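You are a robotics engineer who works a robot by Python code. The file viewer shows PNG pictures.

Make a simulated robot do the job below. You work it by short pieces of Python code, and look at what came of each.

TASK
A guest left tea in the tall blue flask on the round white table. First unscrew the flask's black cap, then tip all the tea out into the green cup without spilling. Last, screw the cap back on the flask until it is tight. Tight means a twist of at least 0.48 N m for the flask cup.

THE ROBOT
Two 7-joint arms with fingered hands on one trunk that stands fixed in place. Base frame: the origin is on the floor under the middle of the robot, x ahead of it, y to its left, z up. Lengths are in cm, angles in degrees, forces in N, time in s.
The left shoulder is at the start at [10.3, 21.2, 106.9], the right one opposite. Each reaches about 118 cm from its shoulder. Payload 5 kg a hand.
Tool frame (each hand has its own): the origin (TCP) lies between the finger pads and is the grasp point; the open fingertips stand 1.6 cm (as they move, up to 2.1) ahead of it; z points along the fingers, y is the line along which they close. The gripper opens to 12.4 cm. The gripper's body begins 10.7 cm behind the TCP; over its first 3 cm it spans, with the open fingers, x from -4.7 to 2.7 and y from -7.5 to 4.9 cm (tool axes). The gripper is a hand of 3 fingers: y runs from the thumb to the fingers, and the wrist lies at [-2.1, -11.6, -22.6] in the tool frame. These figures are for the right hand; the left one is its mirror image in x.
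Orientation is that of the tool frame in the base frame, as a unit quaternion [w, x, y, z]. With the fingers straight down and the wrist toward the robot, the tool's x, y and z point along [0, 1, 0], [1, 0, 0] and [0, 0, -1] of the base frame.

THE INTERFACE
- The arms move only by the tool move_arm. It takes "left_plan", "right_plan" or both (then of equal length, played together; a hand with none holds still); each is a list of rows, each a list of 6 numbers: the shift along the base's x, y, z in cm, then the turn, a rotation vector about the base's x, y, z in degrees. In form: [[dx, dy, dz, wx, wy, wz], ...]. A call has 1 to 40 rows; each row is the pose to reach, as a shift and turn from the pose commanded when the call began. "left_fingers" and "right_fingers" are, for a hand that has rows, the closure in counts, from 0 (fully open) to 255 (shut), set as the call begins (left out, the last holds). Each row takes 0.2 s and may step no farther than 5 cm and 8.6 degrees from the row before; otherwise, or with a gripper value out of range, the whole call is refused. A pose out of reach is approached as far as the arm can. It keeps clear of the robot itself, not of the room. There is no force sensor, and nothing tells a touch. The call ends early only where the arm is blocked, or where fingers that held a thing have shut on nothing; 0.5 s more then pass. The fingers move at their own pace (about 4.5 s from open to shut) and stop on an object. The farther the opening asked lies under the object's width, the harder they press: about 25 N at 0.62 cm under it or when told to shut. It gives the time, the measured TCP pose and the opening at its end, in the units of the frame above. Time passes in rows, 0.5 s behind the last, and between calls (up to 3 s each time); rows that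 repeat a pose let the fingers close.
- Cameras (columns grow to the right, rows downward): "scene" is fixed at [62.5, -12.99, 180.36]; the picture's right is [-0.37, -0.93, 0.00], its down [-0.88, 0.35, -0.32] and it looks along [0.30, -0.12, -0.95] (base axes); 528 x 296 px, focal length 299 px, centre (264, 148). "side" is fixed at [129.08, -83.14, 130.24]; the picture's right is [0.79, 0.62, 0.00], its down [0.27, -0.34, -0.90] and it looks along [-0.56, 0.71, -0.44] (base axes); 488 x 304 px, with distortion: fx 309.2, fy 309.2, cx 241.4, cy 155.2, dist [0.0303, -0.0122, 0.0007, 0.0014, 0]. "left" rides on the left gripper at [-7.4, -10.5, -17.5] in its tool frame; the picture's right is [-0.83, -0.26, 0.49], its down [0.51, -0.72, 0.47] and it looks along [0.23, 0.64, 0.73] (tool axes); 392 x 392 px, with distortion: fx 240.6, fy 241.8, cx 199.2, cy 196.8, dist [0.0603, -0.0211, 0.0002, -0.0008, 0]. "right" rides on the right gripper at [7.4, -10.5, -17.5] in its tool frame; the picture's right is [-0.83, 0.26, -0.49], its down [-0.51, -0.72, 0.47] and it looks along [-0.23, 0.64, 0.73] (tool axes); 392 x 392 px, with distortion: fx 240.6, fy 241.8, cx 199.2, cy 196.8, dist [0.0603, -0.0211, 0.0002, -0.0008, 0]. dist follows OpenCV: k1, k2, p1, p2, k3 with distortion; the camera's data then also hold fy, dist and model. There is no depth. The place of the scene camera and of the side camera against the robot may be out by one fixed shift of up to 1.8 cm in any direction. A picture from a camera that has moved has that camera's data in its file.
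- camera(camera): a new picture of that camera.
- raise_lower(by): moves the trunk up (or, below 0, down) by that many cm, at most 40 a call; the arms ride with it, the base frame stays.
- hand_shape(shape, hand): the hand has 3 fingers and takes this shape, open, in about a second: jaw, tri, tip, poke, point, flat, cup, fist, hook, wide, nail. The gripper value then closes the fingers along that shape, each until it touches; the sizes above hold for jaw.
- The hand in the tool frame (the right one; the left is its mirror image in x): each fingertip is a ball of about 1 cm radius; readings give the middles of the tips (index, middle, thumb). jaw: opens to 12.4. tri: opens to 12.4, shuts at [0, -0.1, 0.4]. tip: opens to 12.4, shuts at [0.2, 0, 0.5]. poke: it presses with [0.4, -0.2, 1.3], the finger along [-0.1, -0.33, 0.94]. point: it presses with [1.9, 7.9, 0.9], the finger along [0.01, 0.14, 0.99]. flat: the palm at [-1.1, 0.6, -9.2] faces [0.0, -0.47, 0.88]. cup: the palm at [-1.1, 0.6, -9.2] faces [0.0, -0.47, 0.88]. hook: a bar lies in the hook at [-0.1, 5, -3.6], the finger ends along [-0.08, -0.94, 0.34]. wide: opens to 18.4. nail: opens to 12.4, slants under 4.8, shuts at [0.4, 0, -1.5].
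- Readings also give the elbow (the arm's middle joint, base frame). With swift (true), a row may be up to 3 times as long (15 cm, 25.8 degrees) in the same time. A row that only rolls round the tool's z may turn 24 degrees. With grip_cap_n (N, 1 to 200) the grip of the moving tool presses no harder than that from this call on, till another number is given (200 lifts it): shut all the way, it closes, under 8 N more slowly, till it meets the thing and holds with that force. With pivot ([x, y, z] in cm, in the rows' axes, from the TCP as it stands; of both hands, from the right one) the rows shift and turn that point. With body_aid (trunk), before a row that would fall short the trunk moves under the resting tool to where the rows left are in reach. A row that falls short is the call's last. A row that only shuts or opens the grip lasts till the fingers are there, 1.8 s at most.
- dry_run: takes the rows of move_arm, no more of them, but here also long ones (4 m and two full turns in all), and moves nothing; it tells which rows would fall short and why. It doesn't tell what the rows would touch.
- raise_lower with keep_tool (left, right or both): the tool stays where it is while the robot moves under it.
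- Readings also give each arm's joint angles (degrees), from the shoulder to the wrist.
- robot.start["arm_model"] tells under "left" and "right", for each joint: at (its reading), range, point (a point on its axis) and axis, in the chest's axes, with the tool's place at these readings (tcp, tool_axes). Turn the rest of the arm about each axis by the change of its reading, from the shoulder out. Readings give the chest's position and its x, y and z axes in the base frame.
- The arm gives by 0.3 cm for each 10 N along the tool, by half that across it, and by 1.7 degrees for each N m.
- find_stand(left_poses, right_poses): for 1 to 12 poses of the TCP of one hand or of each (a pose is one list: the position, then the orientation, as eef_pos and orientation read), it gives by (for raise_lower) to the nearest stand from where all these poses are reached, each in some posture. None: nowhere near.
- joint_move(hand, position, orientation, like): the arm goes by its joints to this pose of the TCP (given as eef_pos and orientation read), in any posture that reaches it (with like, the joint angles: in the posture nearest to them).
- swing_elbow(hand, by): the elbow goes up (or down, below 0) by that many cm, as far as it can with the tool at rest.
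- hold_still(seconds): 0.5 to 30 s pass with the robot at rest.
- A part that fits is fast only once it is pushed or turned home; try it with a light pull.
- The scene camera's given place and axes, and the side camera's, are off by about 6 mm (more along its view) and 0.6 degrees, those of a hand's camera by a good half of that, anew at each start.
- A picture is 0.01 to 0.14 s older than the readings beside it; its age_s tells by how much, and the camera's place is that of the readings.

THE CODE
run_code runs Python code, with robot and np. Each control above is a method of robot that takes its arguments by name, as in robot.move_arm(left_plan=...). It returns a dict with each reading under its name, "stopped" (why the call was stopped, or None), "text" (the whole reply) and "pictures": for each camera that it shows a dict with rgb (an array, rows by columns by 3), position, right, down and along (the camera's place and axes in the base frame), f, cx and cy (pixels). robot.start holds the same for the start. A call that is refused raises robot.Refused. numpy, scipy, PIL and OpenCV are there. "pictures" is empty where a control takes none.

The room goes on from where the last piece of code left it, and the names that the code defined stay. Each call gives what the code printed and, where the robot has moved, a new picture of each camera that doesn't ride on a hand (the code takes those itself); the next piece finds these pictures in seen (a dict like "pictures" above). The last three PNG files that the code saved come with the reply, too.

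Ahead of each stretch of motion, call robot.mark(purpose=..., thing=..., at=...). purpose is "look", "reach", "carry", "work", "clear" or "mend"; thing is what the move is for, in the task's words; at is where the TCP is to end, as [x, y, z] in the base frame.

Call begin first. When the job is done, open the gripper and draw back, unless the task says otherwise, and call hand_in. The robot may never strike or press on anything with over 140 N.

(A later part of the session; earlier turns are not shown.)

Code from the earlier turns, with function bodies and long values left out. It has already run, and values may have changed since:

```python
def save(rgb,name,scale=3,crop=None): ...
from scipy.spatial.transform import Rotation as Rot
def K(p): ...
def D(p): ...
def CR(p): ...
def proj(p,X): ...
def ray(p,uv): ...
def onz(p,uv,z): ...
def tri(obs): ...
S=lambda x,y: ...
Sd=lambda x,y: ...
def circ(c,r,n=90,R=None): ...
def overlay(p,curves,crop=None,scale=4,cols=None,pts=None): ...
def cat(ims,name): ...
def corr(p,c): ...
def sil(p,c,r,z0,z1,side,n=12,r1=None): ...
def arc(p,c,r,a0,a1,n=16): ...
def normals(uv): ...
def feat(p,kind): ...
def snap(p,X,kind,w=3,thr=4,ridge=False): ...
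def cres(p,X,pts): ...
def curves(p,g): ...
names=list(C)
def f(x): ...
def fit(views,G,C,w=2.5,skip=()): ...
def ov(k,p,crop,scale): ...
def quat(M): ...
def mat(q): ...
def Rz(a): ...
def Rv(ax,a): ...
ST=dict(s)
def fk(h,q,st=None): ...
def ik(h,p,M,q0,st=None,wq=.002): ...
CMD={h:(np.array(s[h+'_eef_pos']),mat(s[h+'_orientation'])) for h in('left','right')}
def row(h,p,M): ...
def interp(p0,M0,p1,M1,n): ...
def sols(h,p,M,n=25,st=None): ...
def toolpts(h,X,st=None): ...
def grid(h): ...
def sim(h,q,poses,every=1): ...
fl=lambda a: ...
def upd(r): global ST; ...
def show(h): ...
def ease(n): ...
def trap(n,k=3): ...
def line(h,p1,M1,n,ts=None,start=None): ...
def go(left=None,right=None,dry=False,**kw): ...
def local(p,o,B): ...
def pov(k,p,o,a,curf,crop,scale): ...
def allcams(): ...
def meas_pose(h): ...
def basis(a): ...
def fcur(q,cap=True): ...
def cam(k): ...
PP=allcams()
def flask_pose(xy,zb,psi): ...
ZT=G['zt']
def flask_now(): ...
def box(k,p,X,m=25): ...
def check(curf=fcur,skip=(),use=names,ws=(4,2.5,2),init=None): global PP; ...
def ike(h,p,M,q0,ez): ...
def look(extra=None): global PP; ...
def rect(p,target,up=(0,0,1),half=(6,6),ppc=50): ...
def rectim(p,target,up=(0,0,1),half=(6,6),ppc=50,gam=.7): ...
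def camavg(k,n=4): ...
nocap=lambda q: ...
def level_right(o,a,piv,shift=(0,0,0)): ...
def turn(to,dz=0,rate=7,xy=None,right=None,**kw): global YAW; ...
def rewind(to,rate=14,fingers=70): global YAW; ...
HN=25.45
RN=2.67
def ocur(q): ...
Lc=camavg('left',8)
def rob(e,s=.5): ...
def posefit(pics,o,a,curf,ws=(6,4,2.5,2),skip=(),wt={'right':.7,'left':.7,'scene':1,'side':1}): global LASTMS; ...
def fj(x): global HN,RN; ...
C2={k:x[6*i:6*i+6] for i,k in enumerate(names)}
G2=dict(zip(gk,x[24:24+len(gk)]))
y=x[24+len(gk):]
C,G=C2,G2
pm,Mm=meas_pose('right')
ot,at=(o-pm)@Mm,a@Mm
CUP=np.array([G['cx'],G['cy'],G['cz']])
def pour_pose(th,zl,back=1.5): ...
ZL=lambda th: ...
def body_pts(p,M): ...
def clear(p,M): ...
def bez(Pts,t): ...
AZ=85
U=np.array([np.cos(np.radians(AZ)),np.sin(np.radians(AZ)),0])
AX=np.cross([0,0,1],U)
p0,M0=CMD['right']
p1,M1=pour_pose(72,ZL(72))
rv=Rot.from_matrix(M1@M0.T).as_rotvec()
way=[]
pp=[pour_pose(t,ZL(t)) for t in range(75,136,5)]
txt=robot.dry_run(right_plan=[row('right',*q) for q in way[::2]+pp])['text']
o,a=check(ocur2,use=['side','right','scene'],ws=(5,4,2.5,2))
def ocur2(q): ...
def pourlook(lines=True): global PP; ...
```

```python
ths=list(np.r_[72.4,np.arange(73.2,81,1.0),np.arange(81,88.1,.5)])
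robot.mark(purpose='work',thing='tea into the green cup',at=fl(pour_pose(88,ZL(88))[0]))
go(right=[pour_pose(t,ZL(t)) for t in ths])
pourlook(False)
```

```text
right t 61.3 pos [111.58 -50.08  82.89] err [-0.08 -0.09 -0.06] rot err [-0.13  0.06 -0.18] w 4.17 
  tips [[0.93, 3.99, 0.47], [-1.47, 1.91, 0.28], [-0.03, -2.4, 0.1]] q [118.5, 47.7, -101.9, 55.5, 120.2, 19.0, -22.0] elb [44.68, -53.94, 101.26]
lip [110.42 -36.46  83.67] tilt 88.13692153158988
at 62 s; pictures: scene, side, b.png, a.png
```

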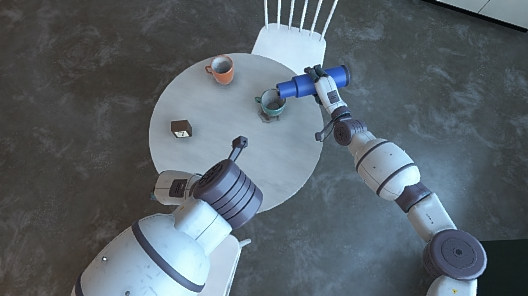

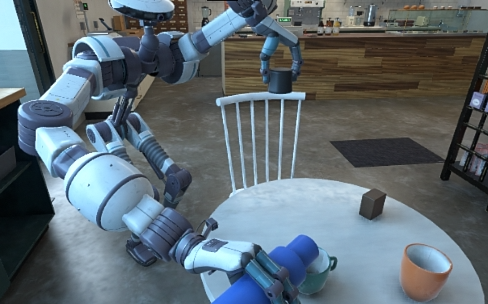

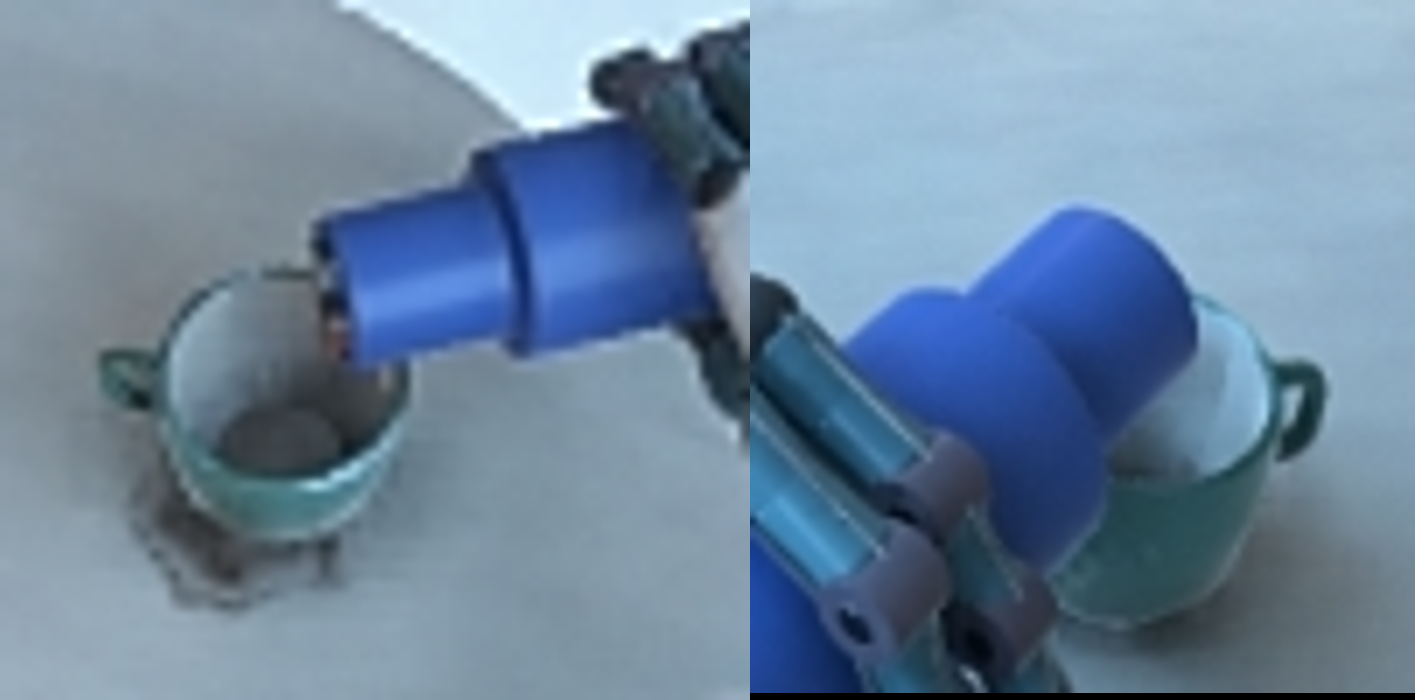

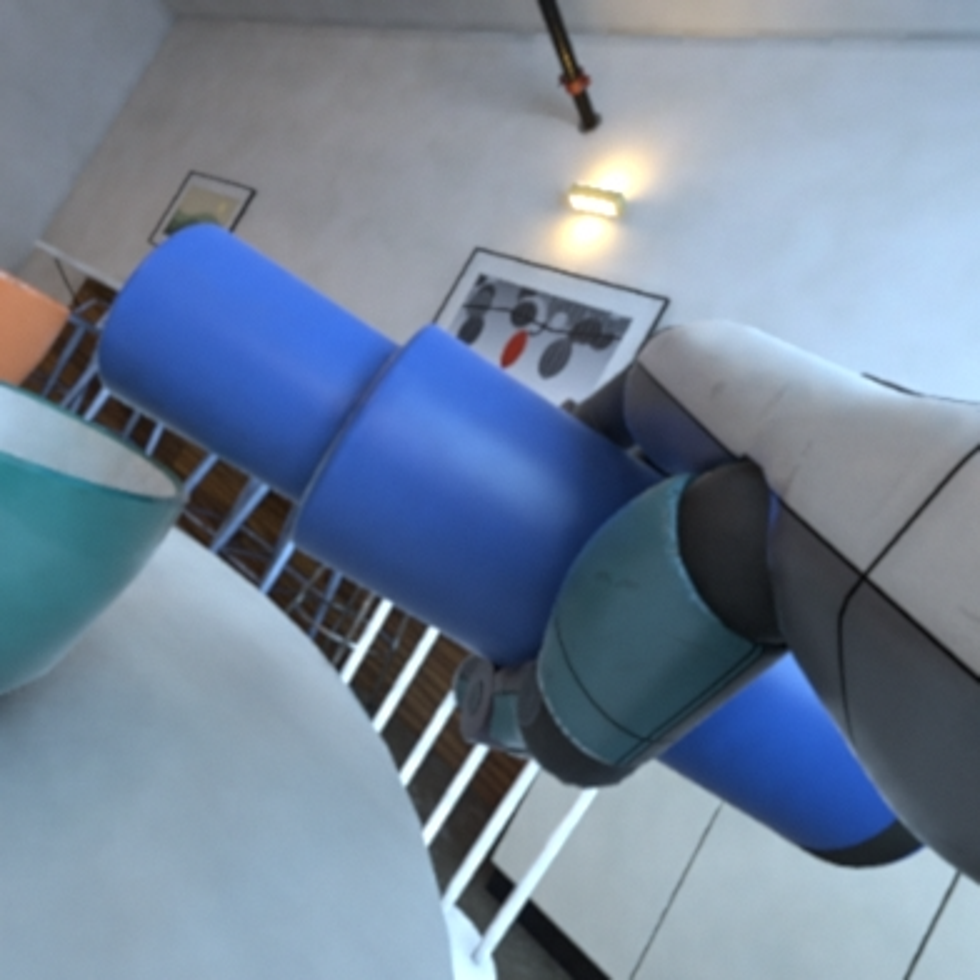

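```python
ths=list(np.r_[np.arange(88.5,96.1,.5),np.arange(96.7,101,.7)])
robot.mark(purpose='work',thing='tea into the green cup',at=fl(pour_pose(ths[-1],ZL(100))[0]))
go(right=[pour_pose(t,ZL(t)) for t in ths])
pourlook(False)
```

```text
right t 66.6 pos [111.52 -49.89  85.65] err [-0.15 -0.05 -0.16] rot err [-0.27 -0.18 -0.  ] w 4.2 
  tips [[0.8, 3.99, 0.43], [-1.44, 1.76, 0.27], [-0.03, -2.4, 0.1]] q [125.1, 48.0, -109.6, 59.0, 131.2, 19.3, -41.3] elb [44.77, -54.26, 104.69]
lip [110.29 -36.44  83.37] tilt 101.1526302774213
at 67 s; pictures: scene, side, b.png, a.png
```

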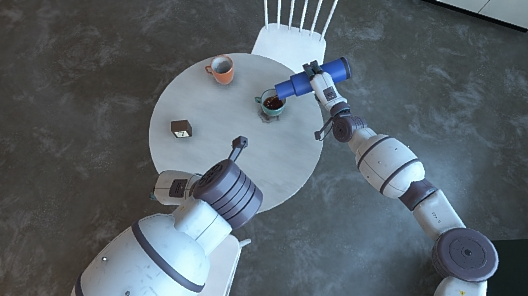

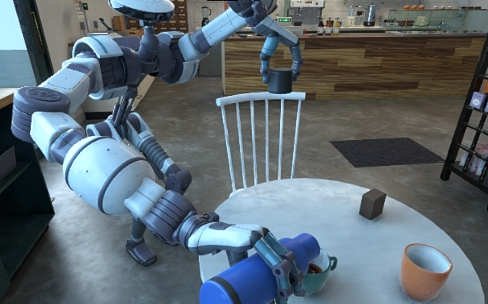

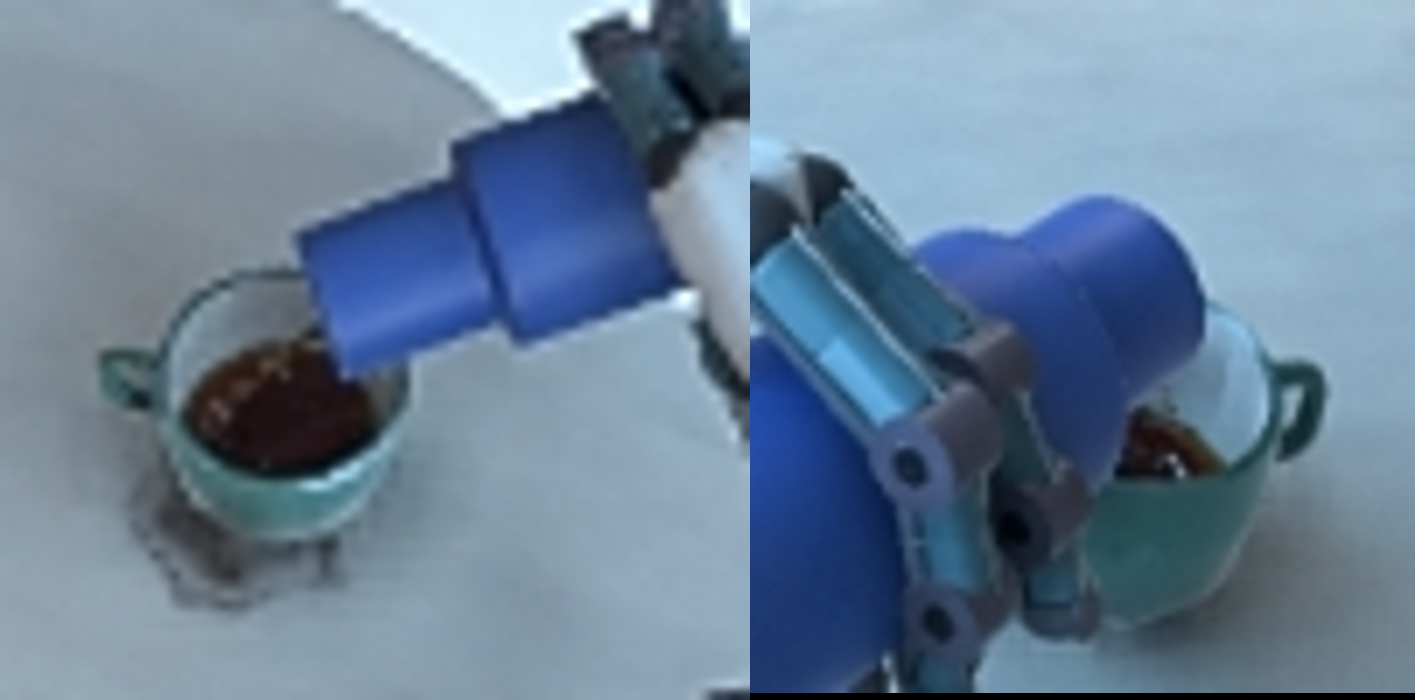

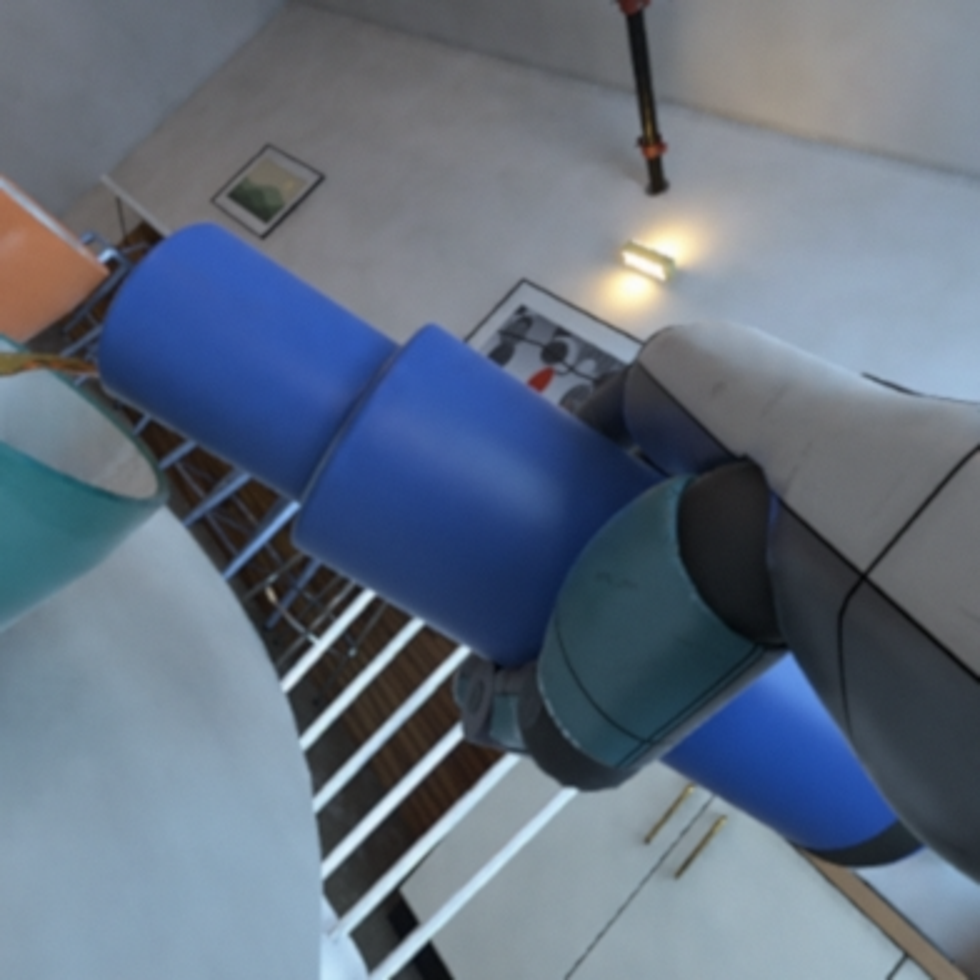

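```python
ths=list(100.9+(132-100.9)*trap(24))+[132]*8
robot.mark(purpose='work',thing='tea into the green cup',at=fl(pour_pose(132,83.6)[0]))
go(right=[pour_pose(t,83.6) for t in ths])
pourlook(False)
```

```text
right t 73.4 pos [112.   -46.65  92.4 ] err [0.06 0.14 0.04] rot err [ 0.31 -0.09 -0.05] w 4.2 
  tips [[0.8, 3.99, 0.43], [-1.44, 1.76, 0.27], [-0.03, -2.4, 0.1]] q [142.8, 42.4, -132.5, 66.1, 157.2, 24.4, -80.7] elb [46.68, -51.44, 114.49]
lip [110.53 -36.19  83.69] tilt 131.6839468681391
at 74 s; pictures: scene, side, b.png, a.png
```

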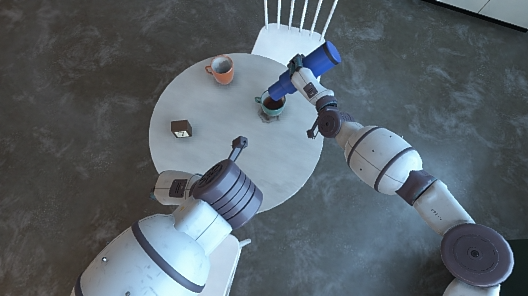

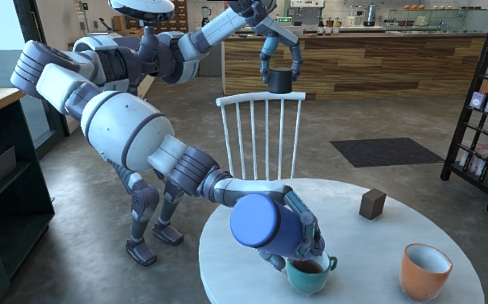

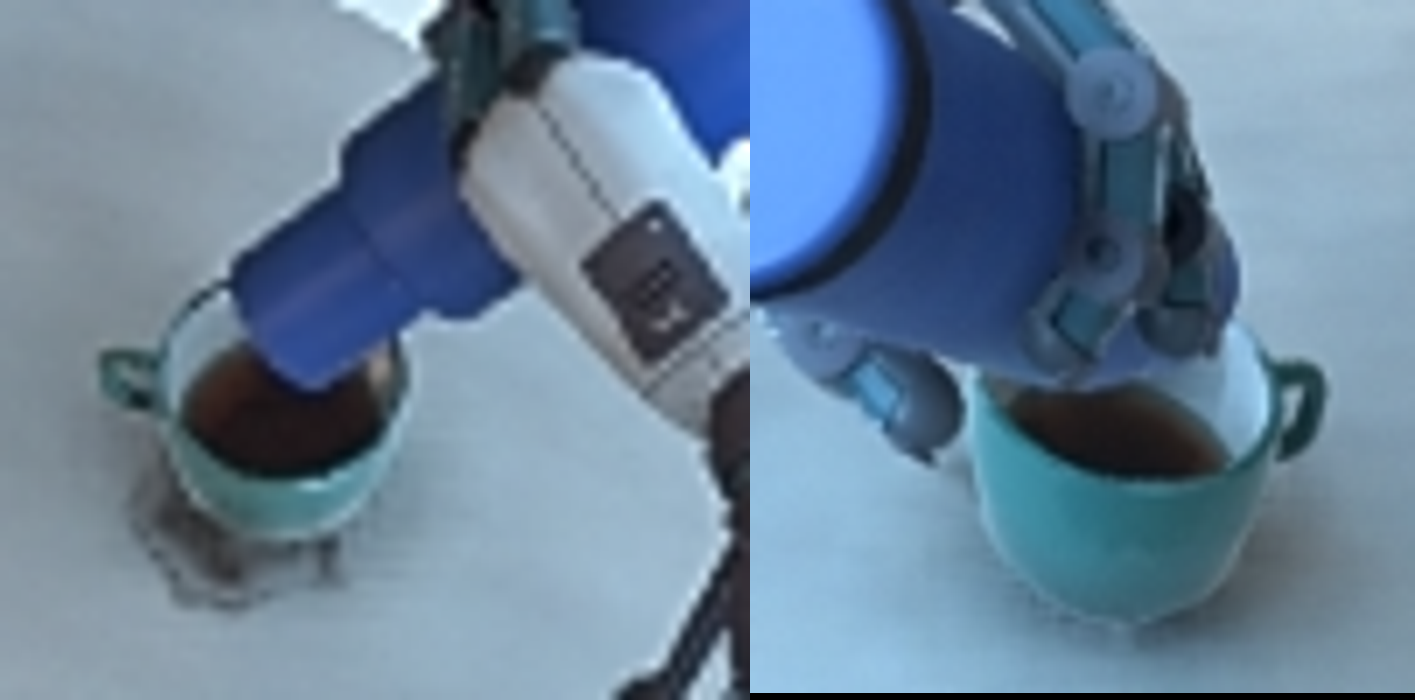

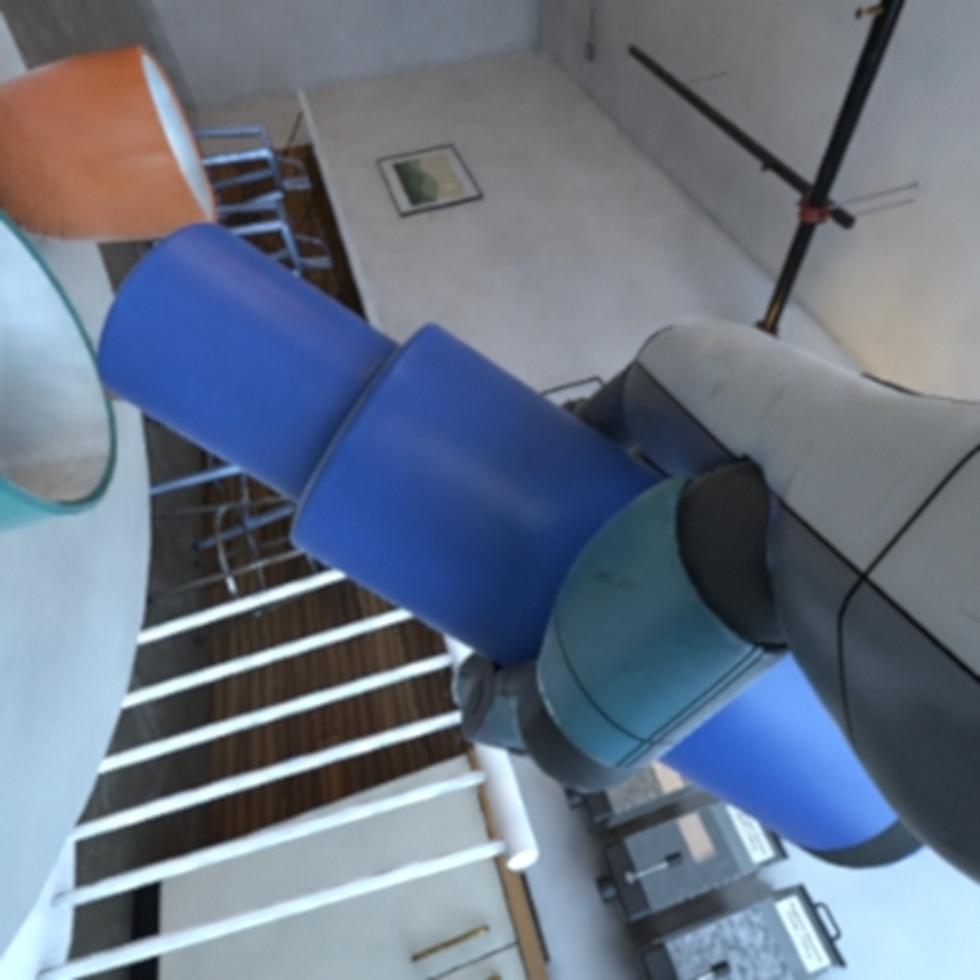

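```python
Rd=cam('right');save(Rd['rgb'],'c.png',6,(0,100,110,210))
def retime(poses,n,k=5,wr=.35):
    P=np.array([p for p,M in poses]); Rs=Rot.from_matrix([M for p,M in poses])
    ds=np.hypot(np.linalg.norm(np.diff(P,axis=0),axis=1),wr*np.degrees((Rs[1:]*Rs[:-1].inv()).magnitude()))+1e-6
    s_=np.r_[0,np.cumsum(ds)];s_/=s_[-1]
    from scipy.spatial.transform import Slerp
    sl=Slerp(s_,Rs); ts=np.minimum(trap(n,k),1)
    return [(np.array([np.interp(t,s_,P[:,i]) for i in range(3)]),sl(t).as_matrix()) for t in ts]
W2=np.array([84.5,-11.2])
pe,Me=flask_pose(W2,ZT+.1,35)
A=[pour_pose(t,83.6+(132-t)/52*7) for t in np.linspace(132,80,20)]
pa_,Ma_=A[-1]; rv=Rot.from_matrix(Me@Ma_.T).as_rotvec()
Bp=[]
for t in np.linspace(0,1,60)[1:]:
    w=np.clip(t/.85,0,1); w=1-(1-w)**2
    Bp.append((bez([pa_,pa_+[-2,-1,0],[94,-48,94],pe+[0,0,13],pe],t),Rot.from_rotvec(rv*w).as_matrix()@Ma_))
back=retime(A+Bp,40,6)
for p,M in back[::3]: print(p,round(np.degrees(np.arccos(min(1,(M@at)[2])))),clear(p,M),'mouth',p+M@(ot+HN*at))
go(right=back,dry=True)
```

```text
[111.92 -46.93  92.32] 131 (2.2, 9.5) mouth [110.6  -34.6   85.77]
[111.82 -48.1   91.83] 122 (3.4, 10.7) mouth [110.57 -34.93  87.18]
[111.69 -49.66  90.37] 105 (5.8, 11.4) mouth [110.51 -35.69  89.89]
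[111.67 -49.9   88.3 ] 84 (7.4, 9.7) mouth [110.42 -36.67  92.78]
[110.21 -49.81  88.24] 63 (7.4, 7.9) mouth [108.71 -39.07  97.13]
[106.86 -48.4   89.37] 44 (8.8, 6.0) mouth [105.06 -41.08 101.2 ]
[102.81 -44.9   90.88] 29 (8.5, 5.8) mouth [100.75 -40.85 104.15]
[ 98.89 -39.79  92.32] 18 (10.0, 6.4) mouth [ 96.64 -38.31 106.08]
[ 95.43 -33.66  93.4 ] 11 (10.0, 7.1) mouth [ 93.05 -34.07 107.21]
[ 92.47 -26.92  93.95] 5 (12.9, 7.6) mouth [ 90.   -28.65 107.64]
[ 89.99 -19.82  93.71] 1 (17.5, 7.4) mouth [ 87.46 -22.41 107.26]
[ 88.01 -12.7   92.  ] 0 (22.3, 5.7) mouth [ 85.46 -15.63 105.48]
[87.14 -8.74 88.55] 0 (24.3, 2.2) mouth [ 84.59 -11.67 102.02]
[87.05 -8.27 86.44] 0 (24.5, 0.1) mouth [ 84.5  -11.2   99.91]
every row is in reach
right fingertips at the last pose, as now bent (base frame): [[89.7, -11.2, 87.5], [88.4, -9.7, 85.1], [85.8, -6.2, 86.3]]
at 74 s; pictures: scene, side, c.png
```

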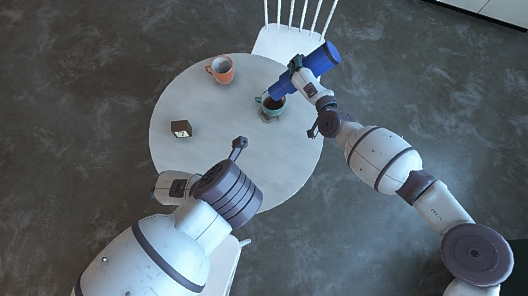

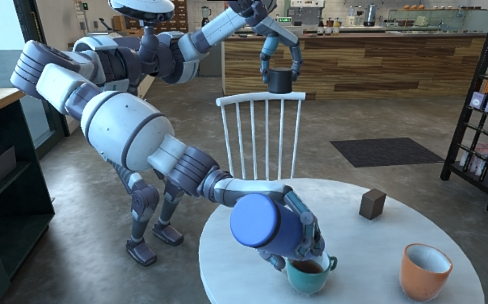

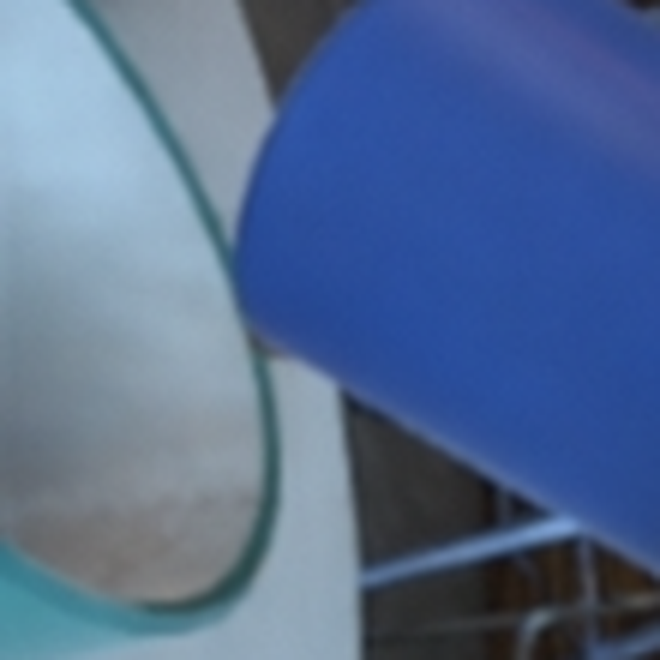

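```python
robot.mark(purpose='carry',thing='tall blue flask',at=fl(pe))
go(right=back);show('left')
o,a=check(ocur,use=['side','right','left'])
Lc2=camavg('left',8)
save(np.hstack([255*np.clip(p['rgb'][265:375,295:392]/120,0,1)**.8 for p in(Lc,Lc2)]),'c.png',7)
```

```text
right t 82.4 pos [87.14 -8.18 86.33] err [ 0.09  0.09 -0.11] rot err [-0.07 -0.06 -0.31] w 4.2 
  tips [[0.72, 3.92, 0.52], [-1.44, 1.76, 0.27], [-0.03, -2.4, 0.1]] q [89.6, 41.7, -75.1, 110.7, 145.0, 67.7, 2.1] elb [41.17, -50.35, 84.62]
left t 82.4 pos [ 80.56  -1.21 110.23] err [ 0.06  0.01 -0.09] rot err [ 0.14  0.08 -0.27] w 6.25 
  tips [[-0.84, 4.26, 0.5], [1.58, 3.91, 0.46], [0.06, -4.41, 0.36]] q [158.3, 12.8, -102.9, 80.9, 88.9, -110.1, 118.6] elb [51.22, 28.54, 130.92]
{'sisl': (12, 0.3), 'sisr': (12, 0.4), 'sisl2': (11, -0.4), 'sisr2': (12, -0.1), 'sibase': (16, -0.1), 'sinl': (12, 0.3), 'sinr': (12, 0.2), 'silip': (16, -0.3), 'risl': (12, -0.4), 'risr': (12, 0.9), 'risl2': (10, -0.2), 'ribase': (5, -0.3), 'rinl': (12, -0.2), 'rinr': (12, 0.4), 'rilip': (16, 0.2), 'lelip': (15, -1.6)}
base [ 84.5  -10.95  74.26] axis [-0.05 -0.24 57.3 ] top [ 84.48 -11.05  98.26] | tool [-11.85  -0.    -4.46] [57.08  3.87  3.25] [-0.29  0.78 -3.81]
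at 84 s; pictures: scene, side, a.png, b.png, c.png
```

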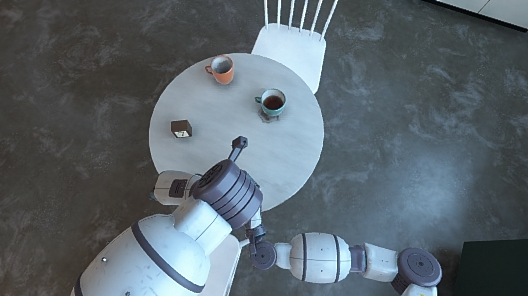

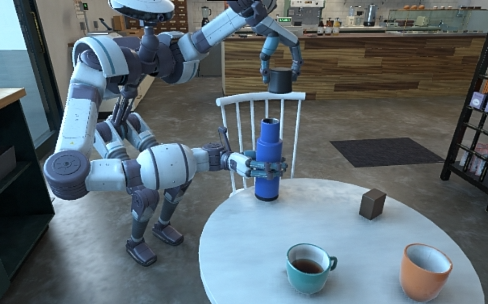

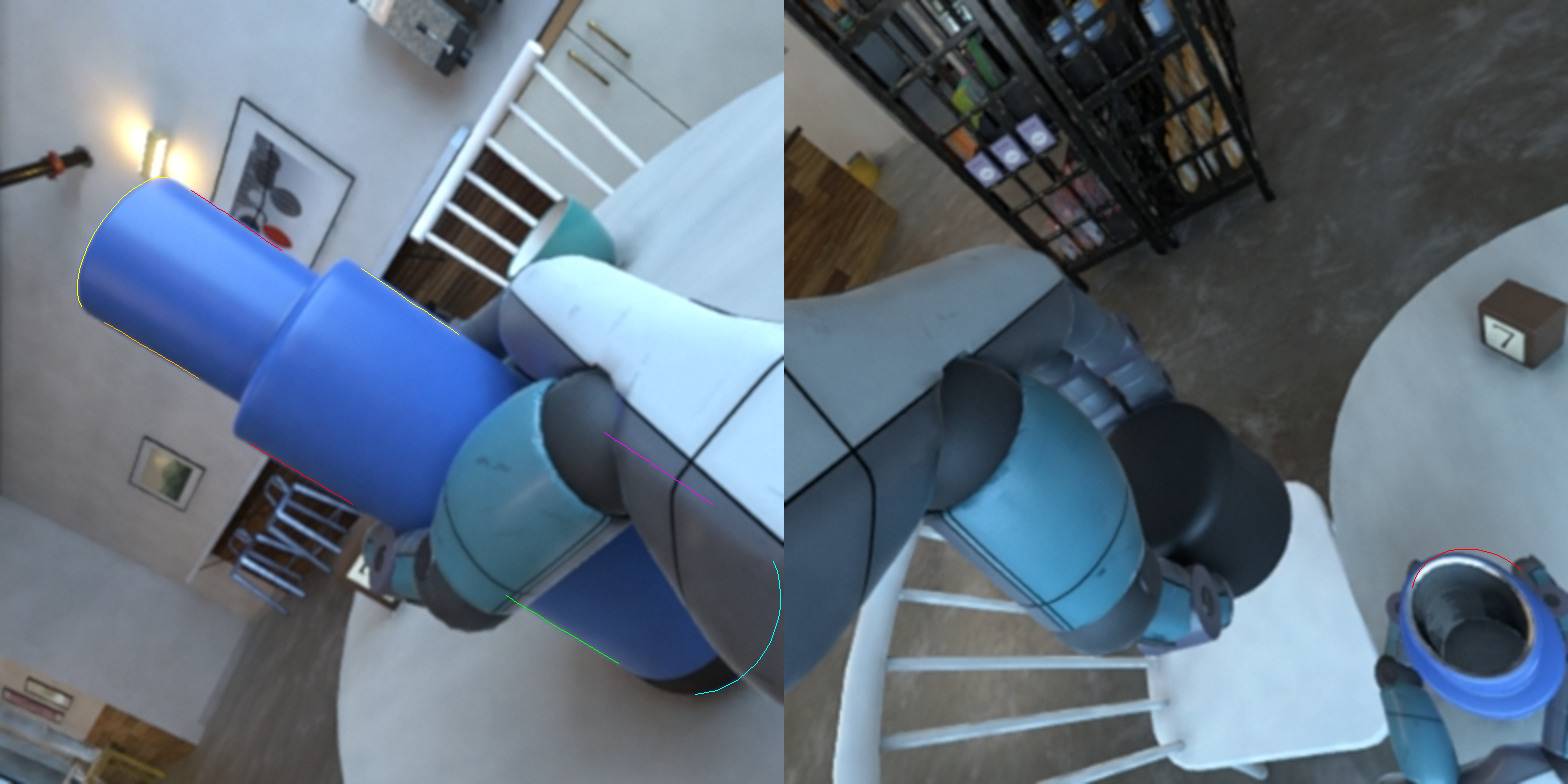

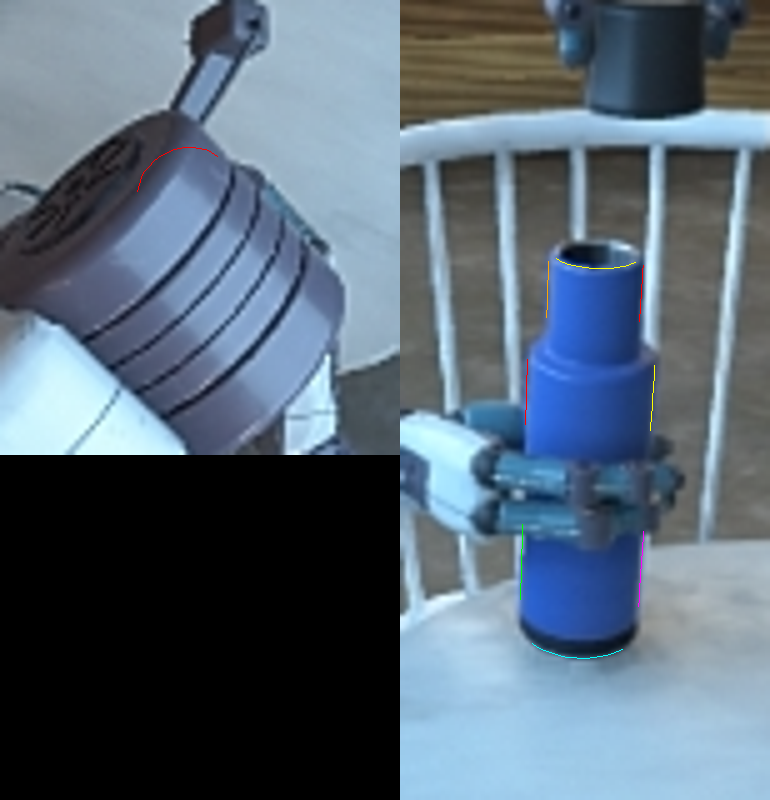

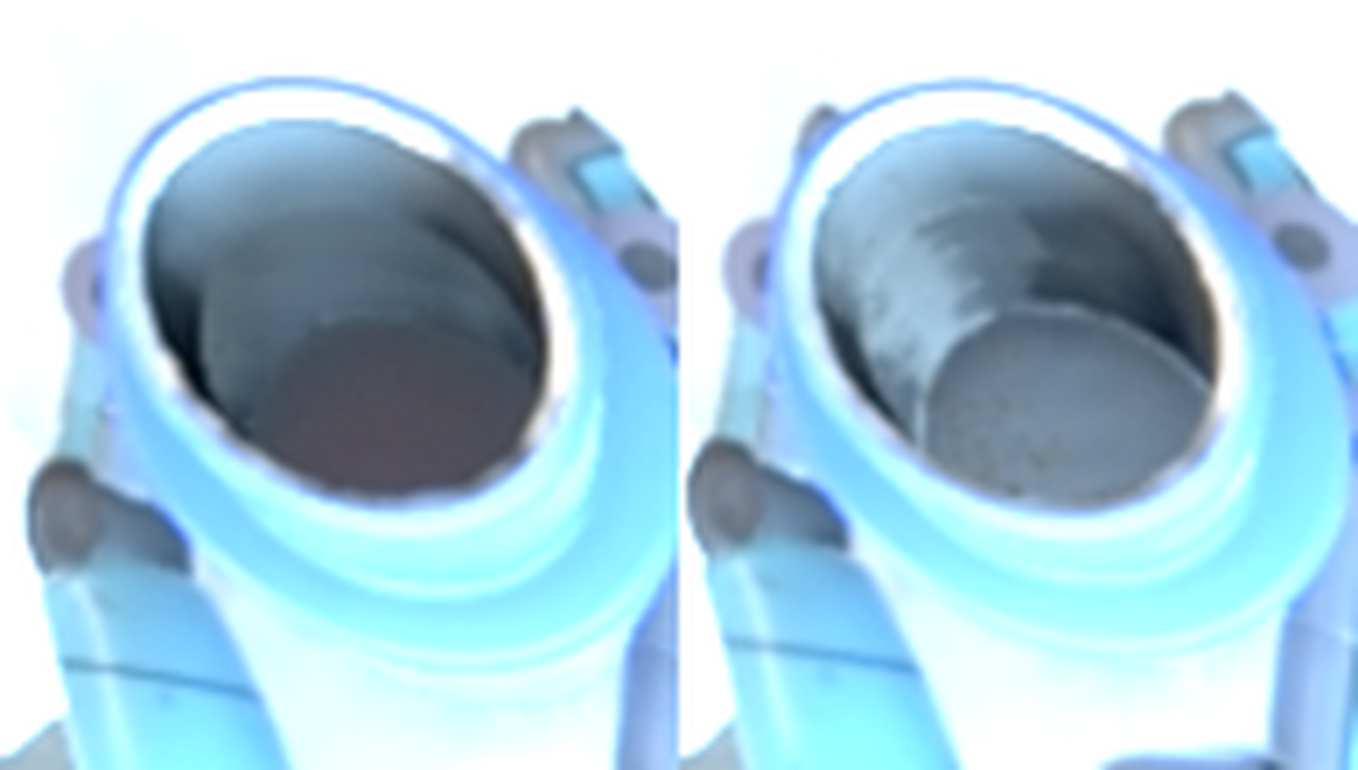

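```python
pl,Ml=CMD['left']; pt=np.array([84.45,-11.1,105.0])
ps=[(bez([pl,pt+[0,0,3.5],pt],t),Ml) for t in trap(10)]
robot.mark(purpose='carry',thing="flask's black cap",at=fl([84.45,-11.1,98.9]))
go(left=ps);show('right')
PA={k:camavg(k,6) for k in names}
tg=o+HN*a
cat([rectim(PA[k],tg,half=(5,8),ppc=65) for k in('right','side')],'a.png')
cat([overlay(PA['left'],[],(150,180,310,340),6)],'b.png')
```

```text
left t 86.5 pos [ 84.56 -11.23 104.97] err [ 0.11 -0.13 -0.03] rot err [ 0.14  0.08 -0.16] w 6.25 
  tips [[-0.84, 4.26, 0.5], [1.58, 3.91, 0.46], [0.06, -4.41, 0.36]] q [152.6, 0.1, -103.8, 66.4, 86.7, -107.9, 117.8] elb [53.77, 17.46, 126.85]
right t 86.5 pos [87.16 -8.18 86.38] err [ 0.11  0.09 -0.06] rot err [-0.08 -0.06 -0.16] w 4.2 
  tips [[0.72, 3.92, 0.52], [-1.44, 1.76, 0.27], [-0.03, -2.4, 0.1]] q [89.6, 41.7, -75.1, 110.6, 145.0, 67.7, 2.1] elb [40.93, -50.55, 84.67]
at 88 s; pictures: scene, side, a.png, b.png
```

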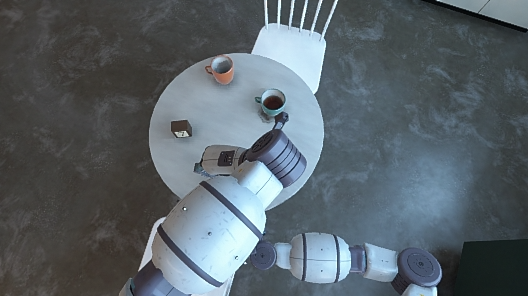

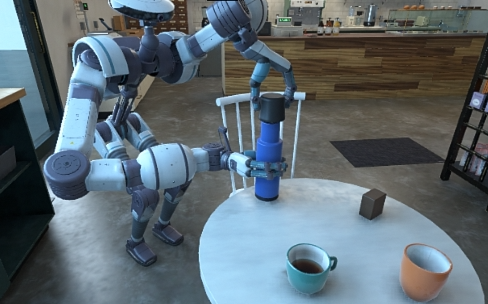

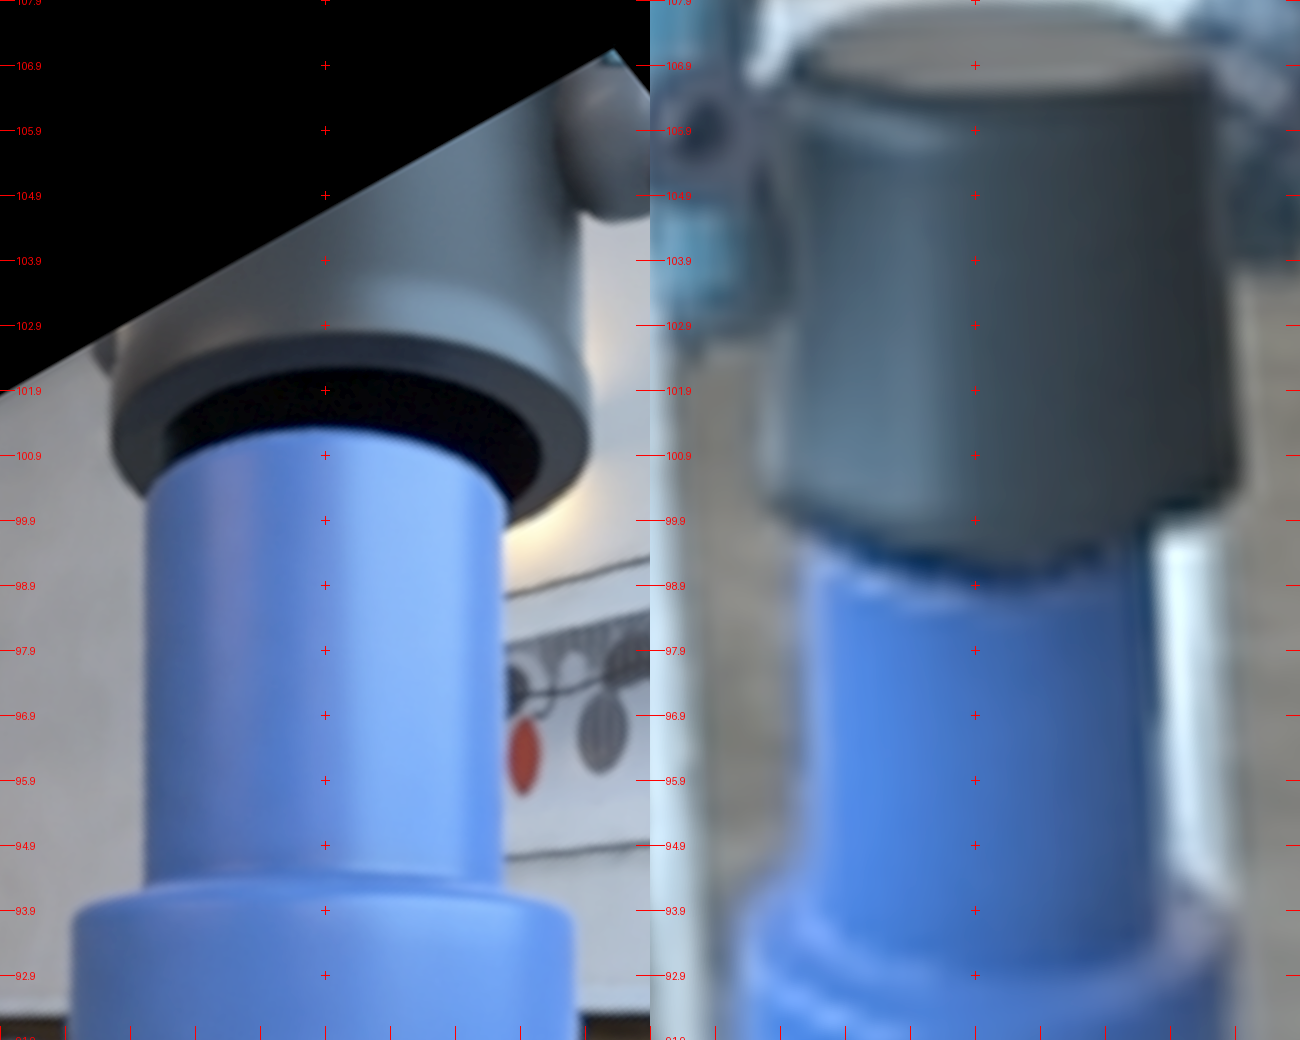

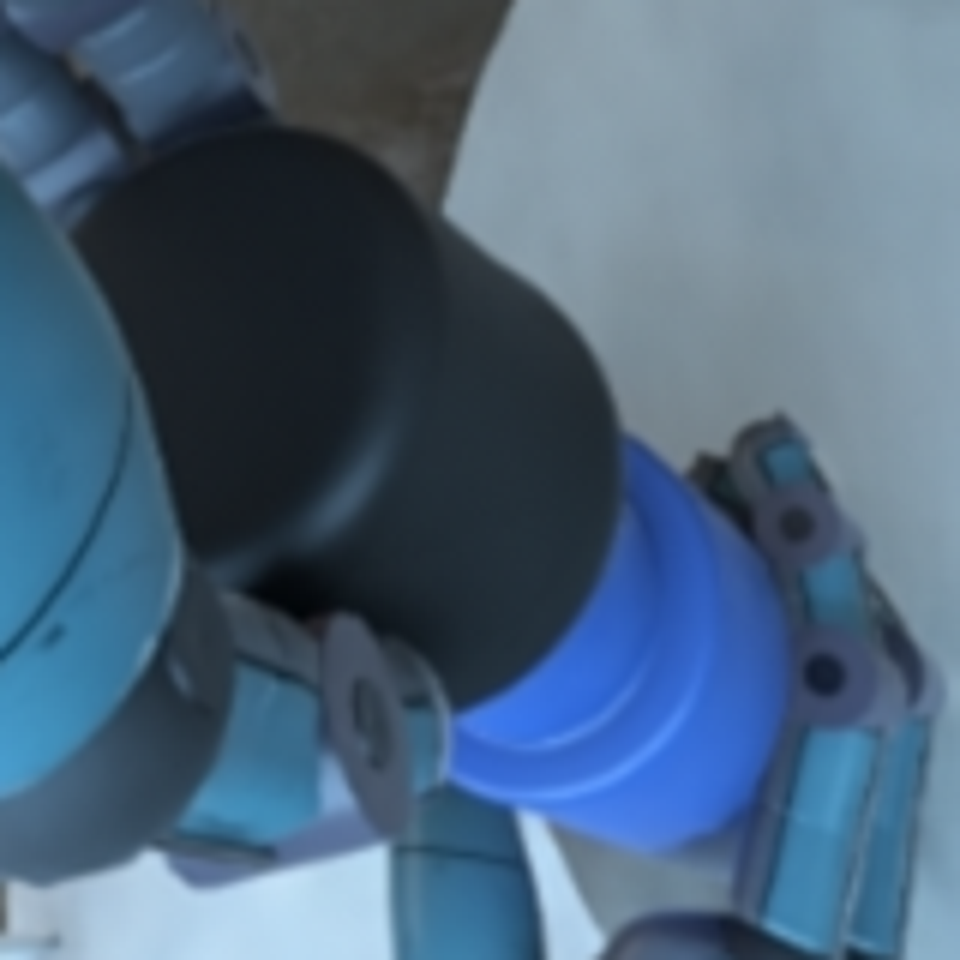

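```python
def ncur(q):
    d=ocur(q)
    if q['name']=='side':
        d.pop('lip'); d['nl']=(sil(q,[0,0],RN,21.5,24,1),'blue'); d['nr']=(sil(q,[0,0],RN,21.5,24,-1),'blue')
    return d
o,a=posefit({k:PA[k] for k in('side','right')},o,a,ncur,ws=(2.5,2),skip={('right','sr2')});print('flask',o,a*57.3,'lip',o+HN*a)
def mk(RO,RI):
    def ccur(q):
        c=[0,0]
        if q['name']=='right':
            return {'in':(arc(q,c+[0],RI,-75,115),'gray'),'outR':(arc(q,c+[0],RO,88,125),'gray'),'outL':(arc(q,c+[0],RO,-110,-88,8),'gray'),'sr':(sil(q,c,RO-.14,1.6,3.0,-1,8,RO-.22),'gray')}
        if q['name']=='side':
            return {'sr':(sil(q,c,RO-.14,1.6,3.2,-1,6,RO-.23),'gray'),'sl':(sil(q,c,RO,.2,2.0,1,6,RO-.16),'gray'),'top':(arc(q,c+[6.3],3.0,140,220,8),'gray')}
        return {'top':(arc(q,c+[6.1],3.2,115,185),'gray'),'bot':(arc(q,c+[0.05],RO,-5,95),'gray')}
    return ccur
for RO,RI in((3.66,2.88),(3.7,2.92),(3.74,2.96)):
    ccur=mk(RO,RI)
    oc,ac=posefit({k:PA[k] for k in('side','right','left')},np.array([85.1,-11.5,100.8]),np.array([-.03,.02,1]),ccur,ws=(3,2,1.5));print(RO,'cap',oc,ac*57.3,'top',oc+6.3*ac)
ccur=mk(3.7,2.92)
oc,ac=posefit({k:PA[k] for k in('side','right','left')},oc,ac,ccur,ws=(2,1.5))
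cat([pov(k,PA[k],oc,ac,ccur,cr,sc_) for k,cr,sc_ in(('right',(0,30,120,180),5),('left',(150,180,280,320),5),('side',(255,85,290,130),8))],'a.png')
```

```text
{'sisl': (12, 0.3), 'sisr': (12, 0.3), 'sisl2': (11, -0.3), 'sisr2': (12, -0.0), 'sibase': (16, 0.1), 'sinl': (12, 0.3), 'sinr': (12, -0.2), 'risl': (12, -0.3), 'risr': (12, 1.1), 'risl2': (10, -0.2), 'ribase': (5, -0.1), 'rinl': (12, -0.2), 'rinr': (12, 0.4), 'rilip': (16, 0.0)}
flask [ 84.5  -10.94  74.35] [ 0.07 -0.25 57.3 ] lip [ 84.53 -11.05  99.97]
{'sisr': (6, 0.1), 'sisl': (6, -0.0), 'sitop': (8, 0.3), 'riin': (12, -0.3), 'rioutR': (16, 0.1), 'rioutL': (7, -1.1), 'risr': (8, 1.4), 'letop': (7, 1.5), 'lebot': (2, -0.3)}
3.66 cap [ 85.28 -11.66 101.02] [ 1.2   1.43 57.27] top [ 85.41 -11.5  107.31]
{'sisr': (6, -0.0), 'sisl': (5, -0.0), 'sitop': (8, 0.3), 'riin': (11, -0.2), 'rioutR': (16, 0.1), 'rioutL': (7, -0.5), 'risr': (8, 1.0), 'letop': (8, 1.2), 'lebot': (2, -0.1)}
3.7 cap [ 85.3  -11.65 101.03] [-0.02  1.45 57.28] top [ 85.3  -11.49 107.33]
{'sisr': (6, 0.1), 'sisl': (5, 0.3), 'sitop': (8, 0.2), 'riin': (11, -0.1), 'rioutR': (16, 0.2), 'rioutL': (8, -0.3), 'risr': (8, 0.4), 'letop': (4, 0.6), 'lebot': (2, 0.0)}
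3.74 cap [ 85.19 -11.55 101.03] [-0.47  0.02 57.3 ] top [ 85.14 -11.55 107.33]
{'sisr': (6, 0.5), 'sisl': (5, 0.4), 'sitop': (8, 0.1), 'riin': (15, -0.5), 'rioutR': (16, -0.2), 'rioutL': (8, -0.9), 'risr': (8, 0.7), 'letop': (5, 1.4), 'lebot': (1, -0.8)}
at 88 s; pictures: a.png
```

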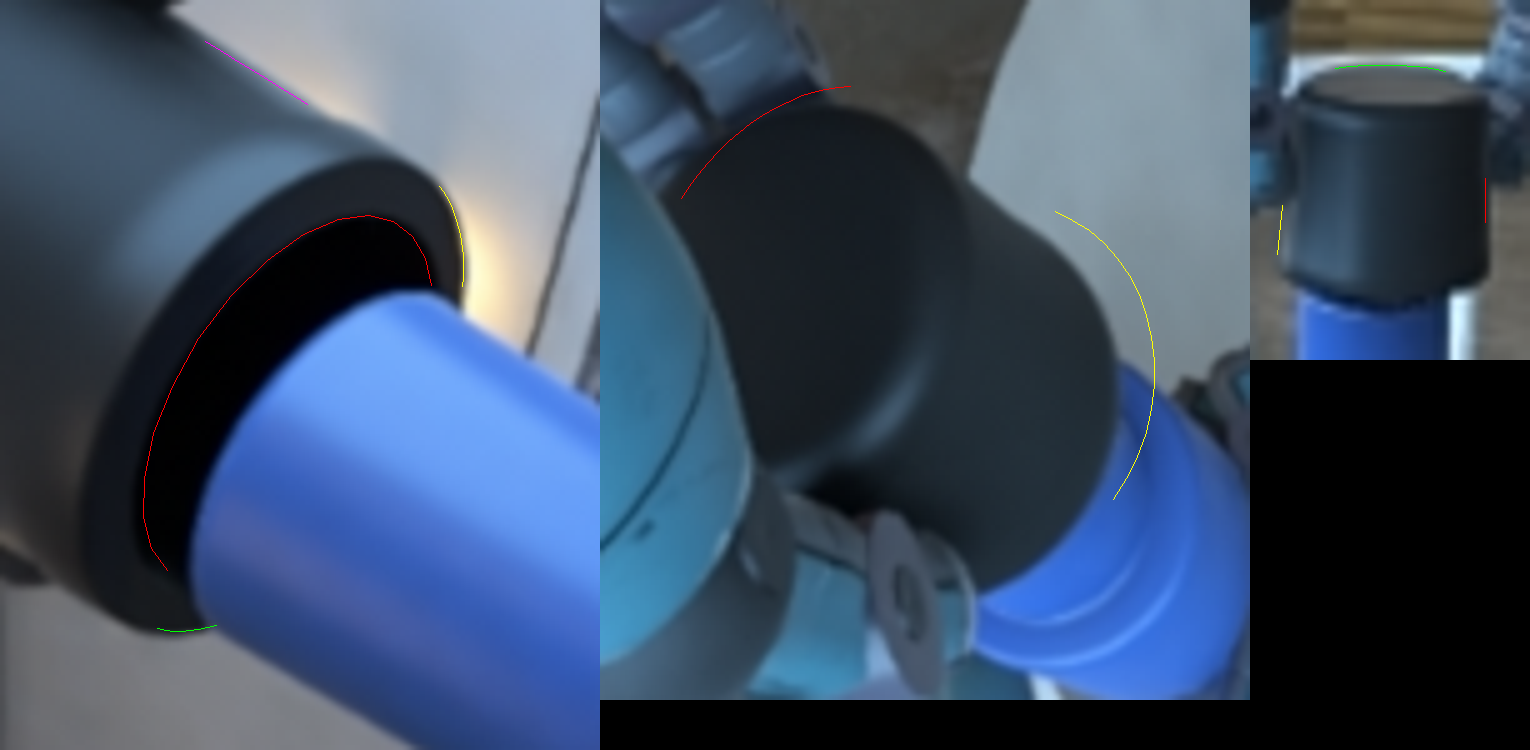

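```python
pl,Ml=CMD['left']
go(left=line('left',pl+[-.62,.42,-.55],Ml,3))
def align_look(zc=None,half=(5,6)):
    global PA
    PA={k:camavg(k,6) for k in('right','side')}
    tg=o+HN*a if zc is None else o+(zc-o[2])*a
    cat([rectim(PA[k],tg,half=half,ppc=70) for k in('right','side')],'a.png')
align_look()
oc,ac=posefit(PA,oc+[-.66,.47,-.55],np.array([0,0,1.]),mk(3.74,2.96),ws=(2.5,1.5));print(oc,ac*57.3,oc-(o+HN*a))
```

```text
left t 88.4 pos [ 83.82 -10.77 104.36] err [-0.01 -0.09 -0.09] rot err [ 0.25  0.05 -0.27] w 6.25 
  tips [[-0.84, 4.26, 0.5], [1.58, 3.91, 0.46], [0.06, -4.41, 0.36]] q [152.5, 1.0, -103.7, 68.4, 86.6, -107.9, 119.1] elb [53.77, 18.7, 126.87]
{'riin': (15, -0.1), 'rioutR': (16, 0.1), 'rioutL': (8, -0.2), 'risr': (8, 0.3), 'sisr': (6, 0.4), 'sisl': (4, 0.2), 'sitop': (8, 0.3)}
[ 84.56 -11.12 100.44] [-0.83 -0.86 57.29] [ 0.03 -0.06  0.48]
at 89 s; pictures: scene, side, a.png
```

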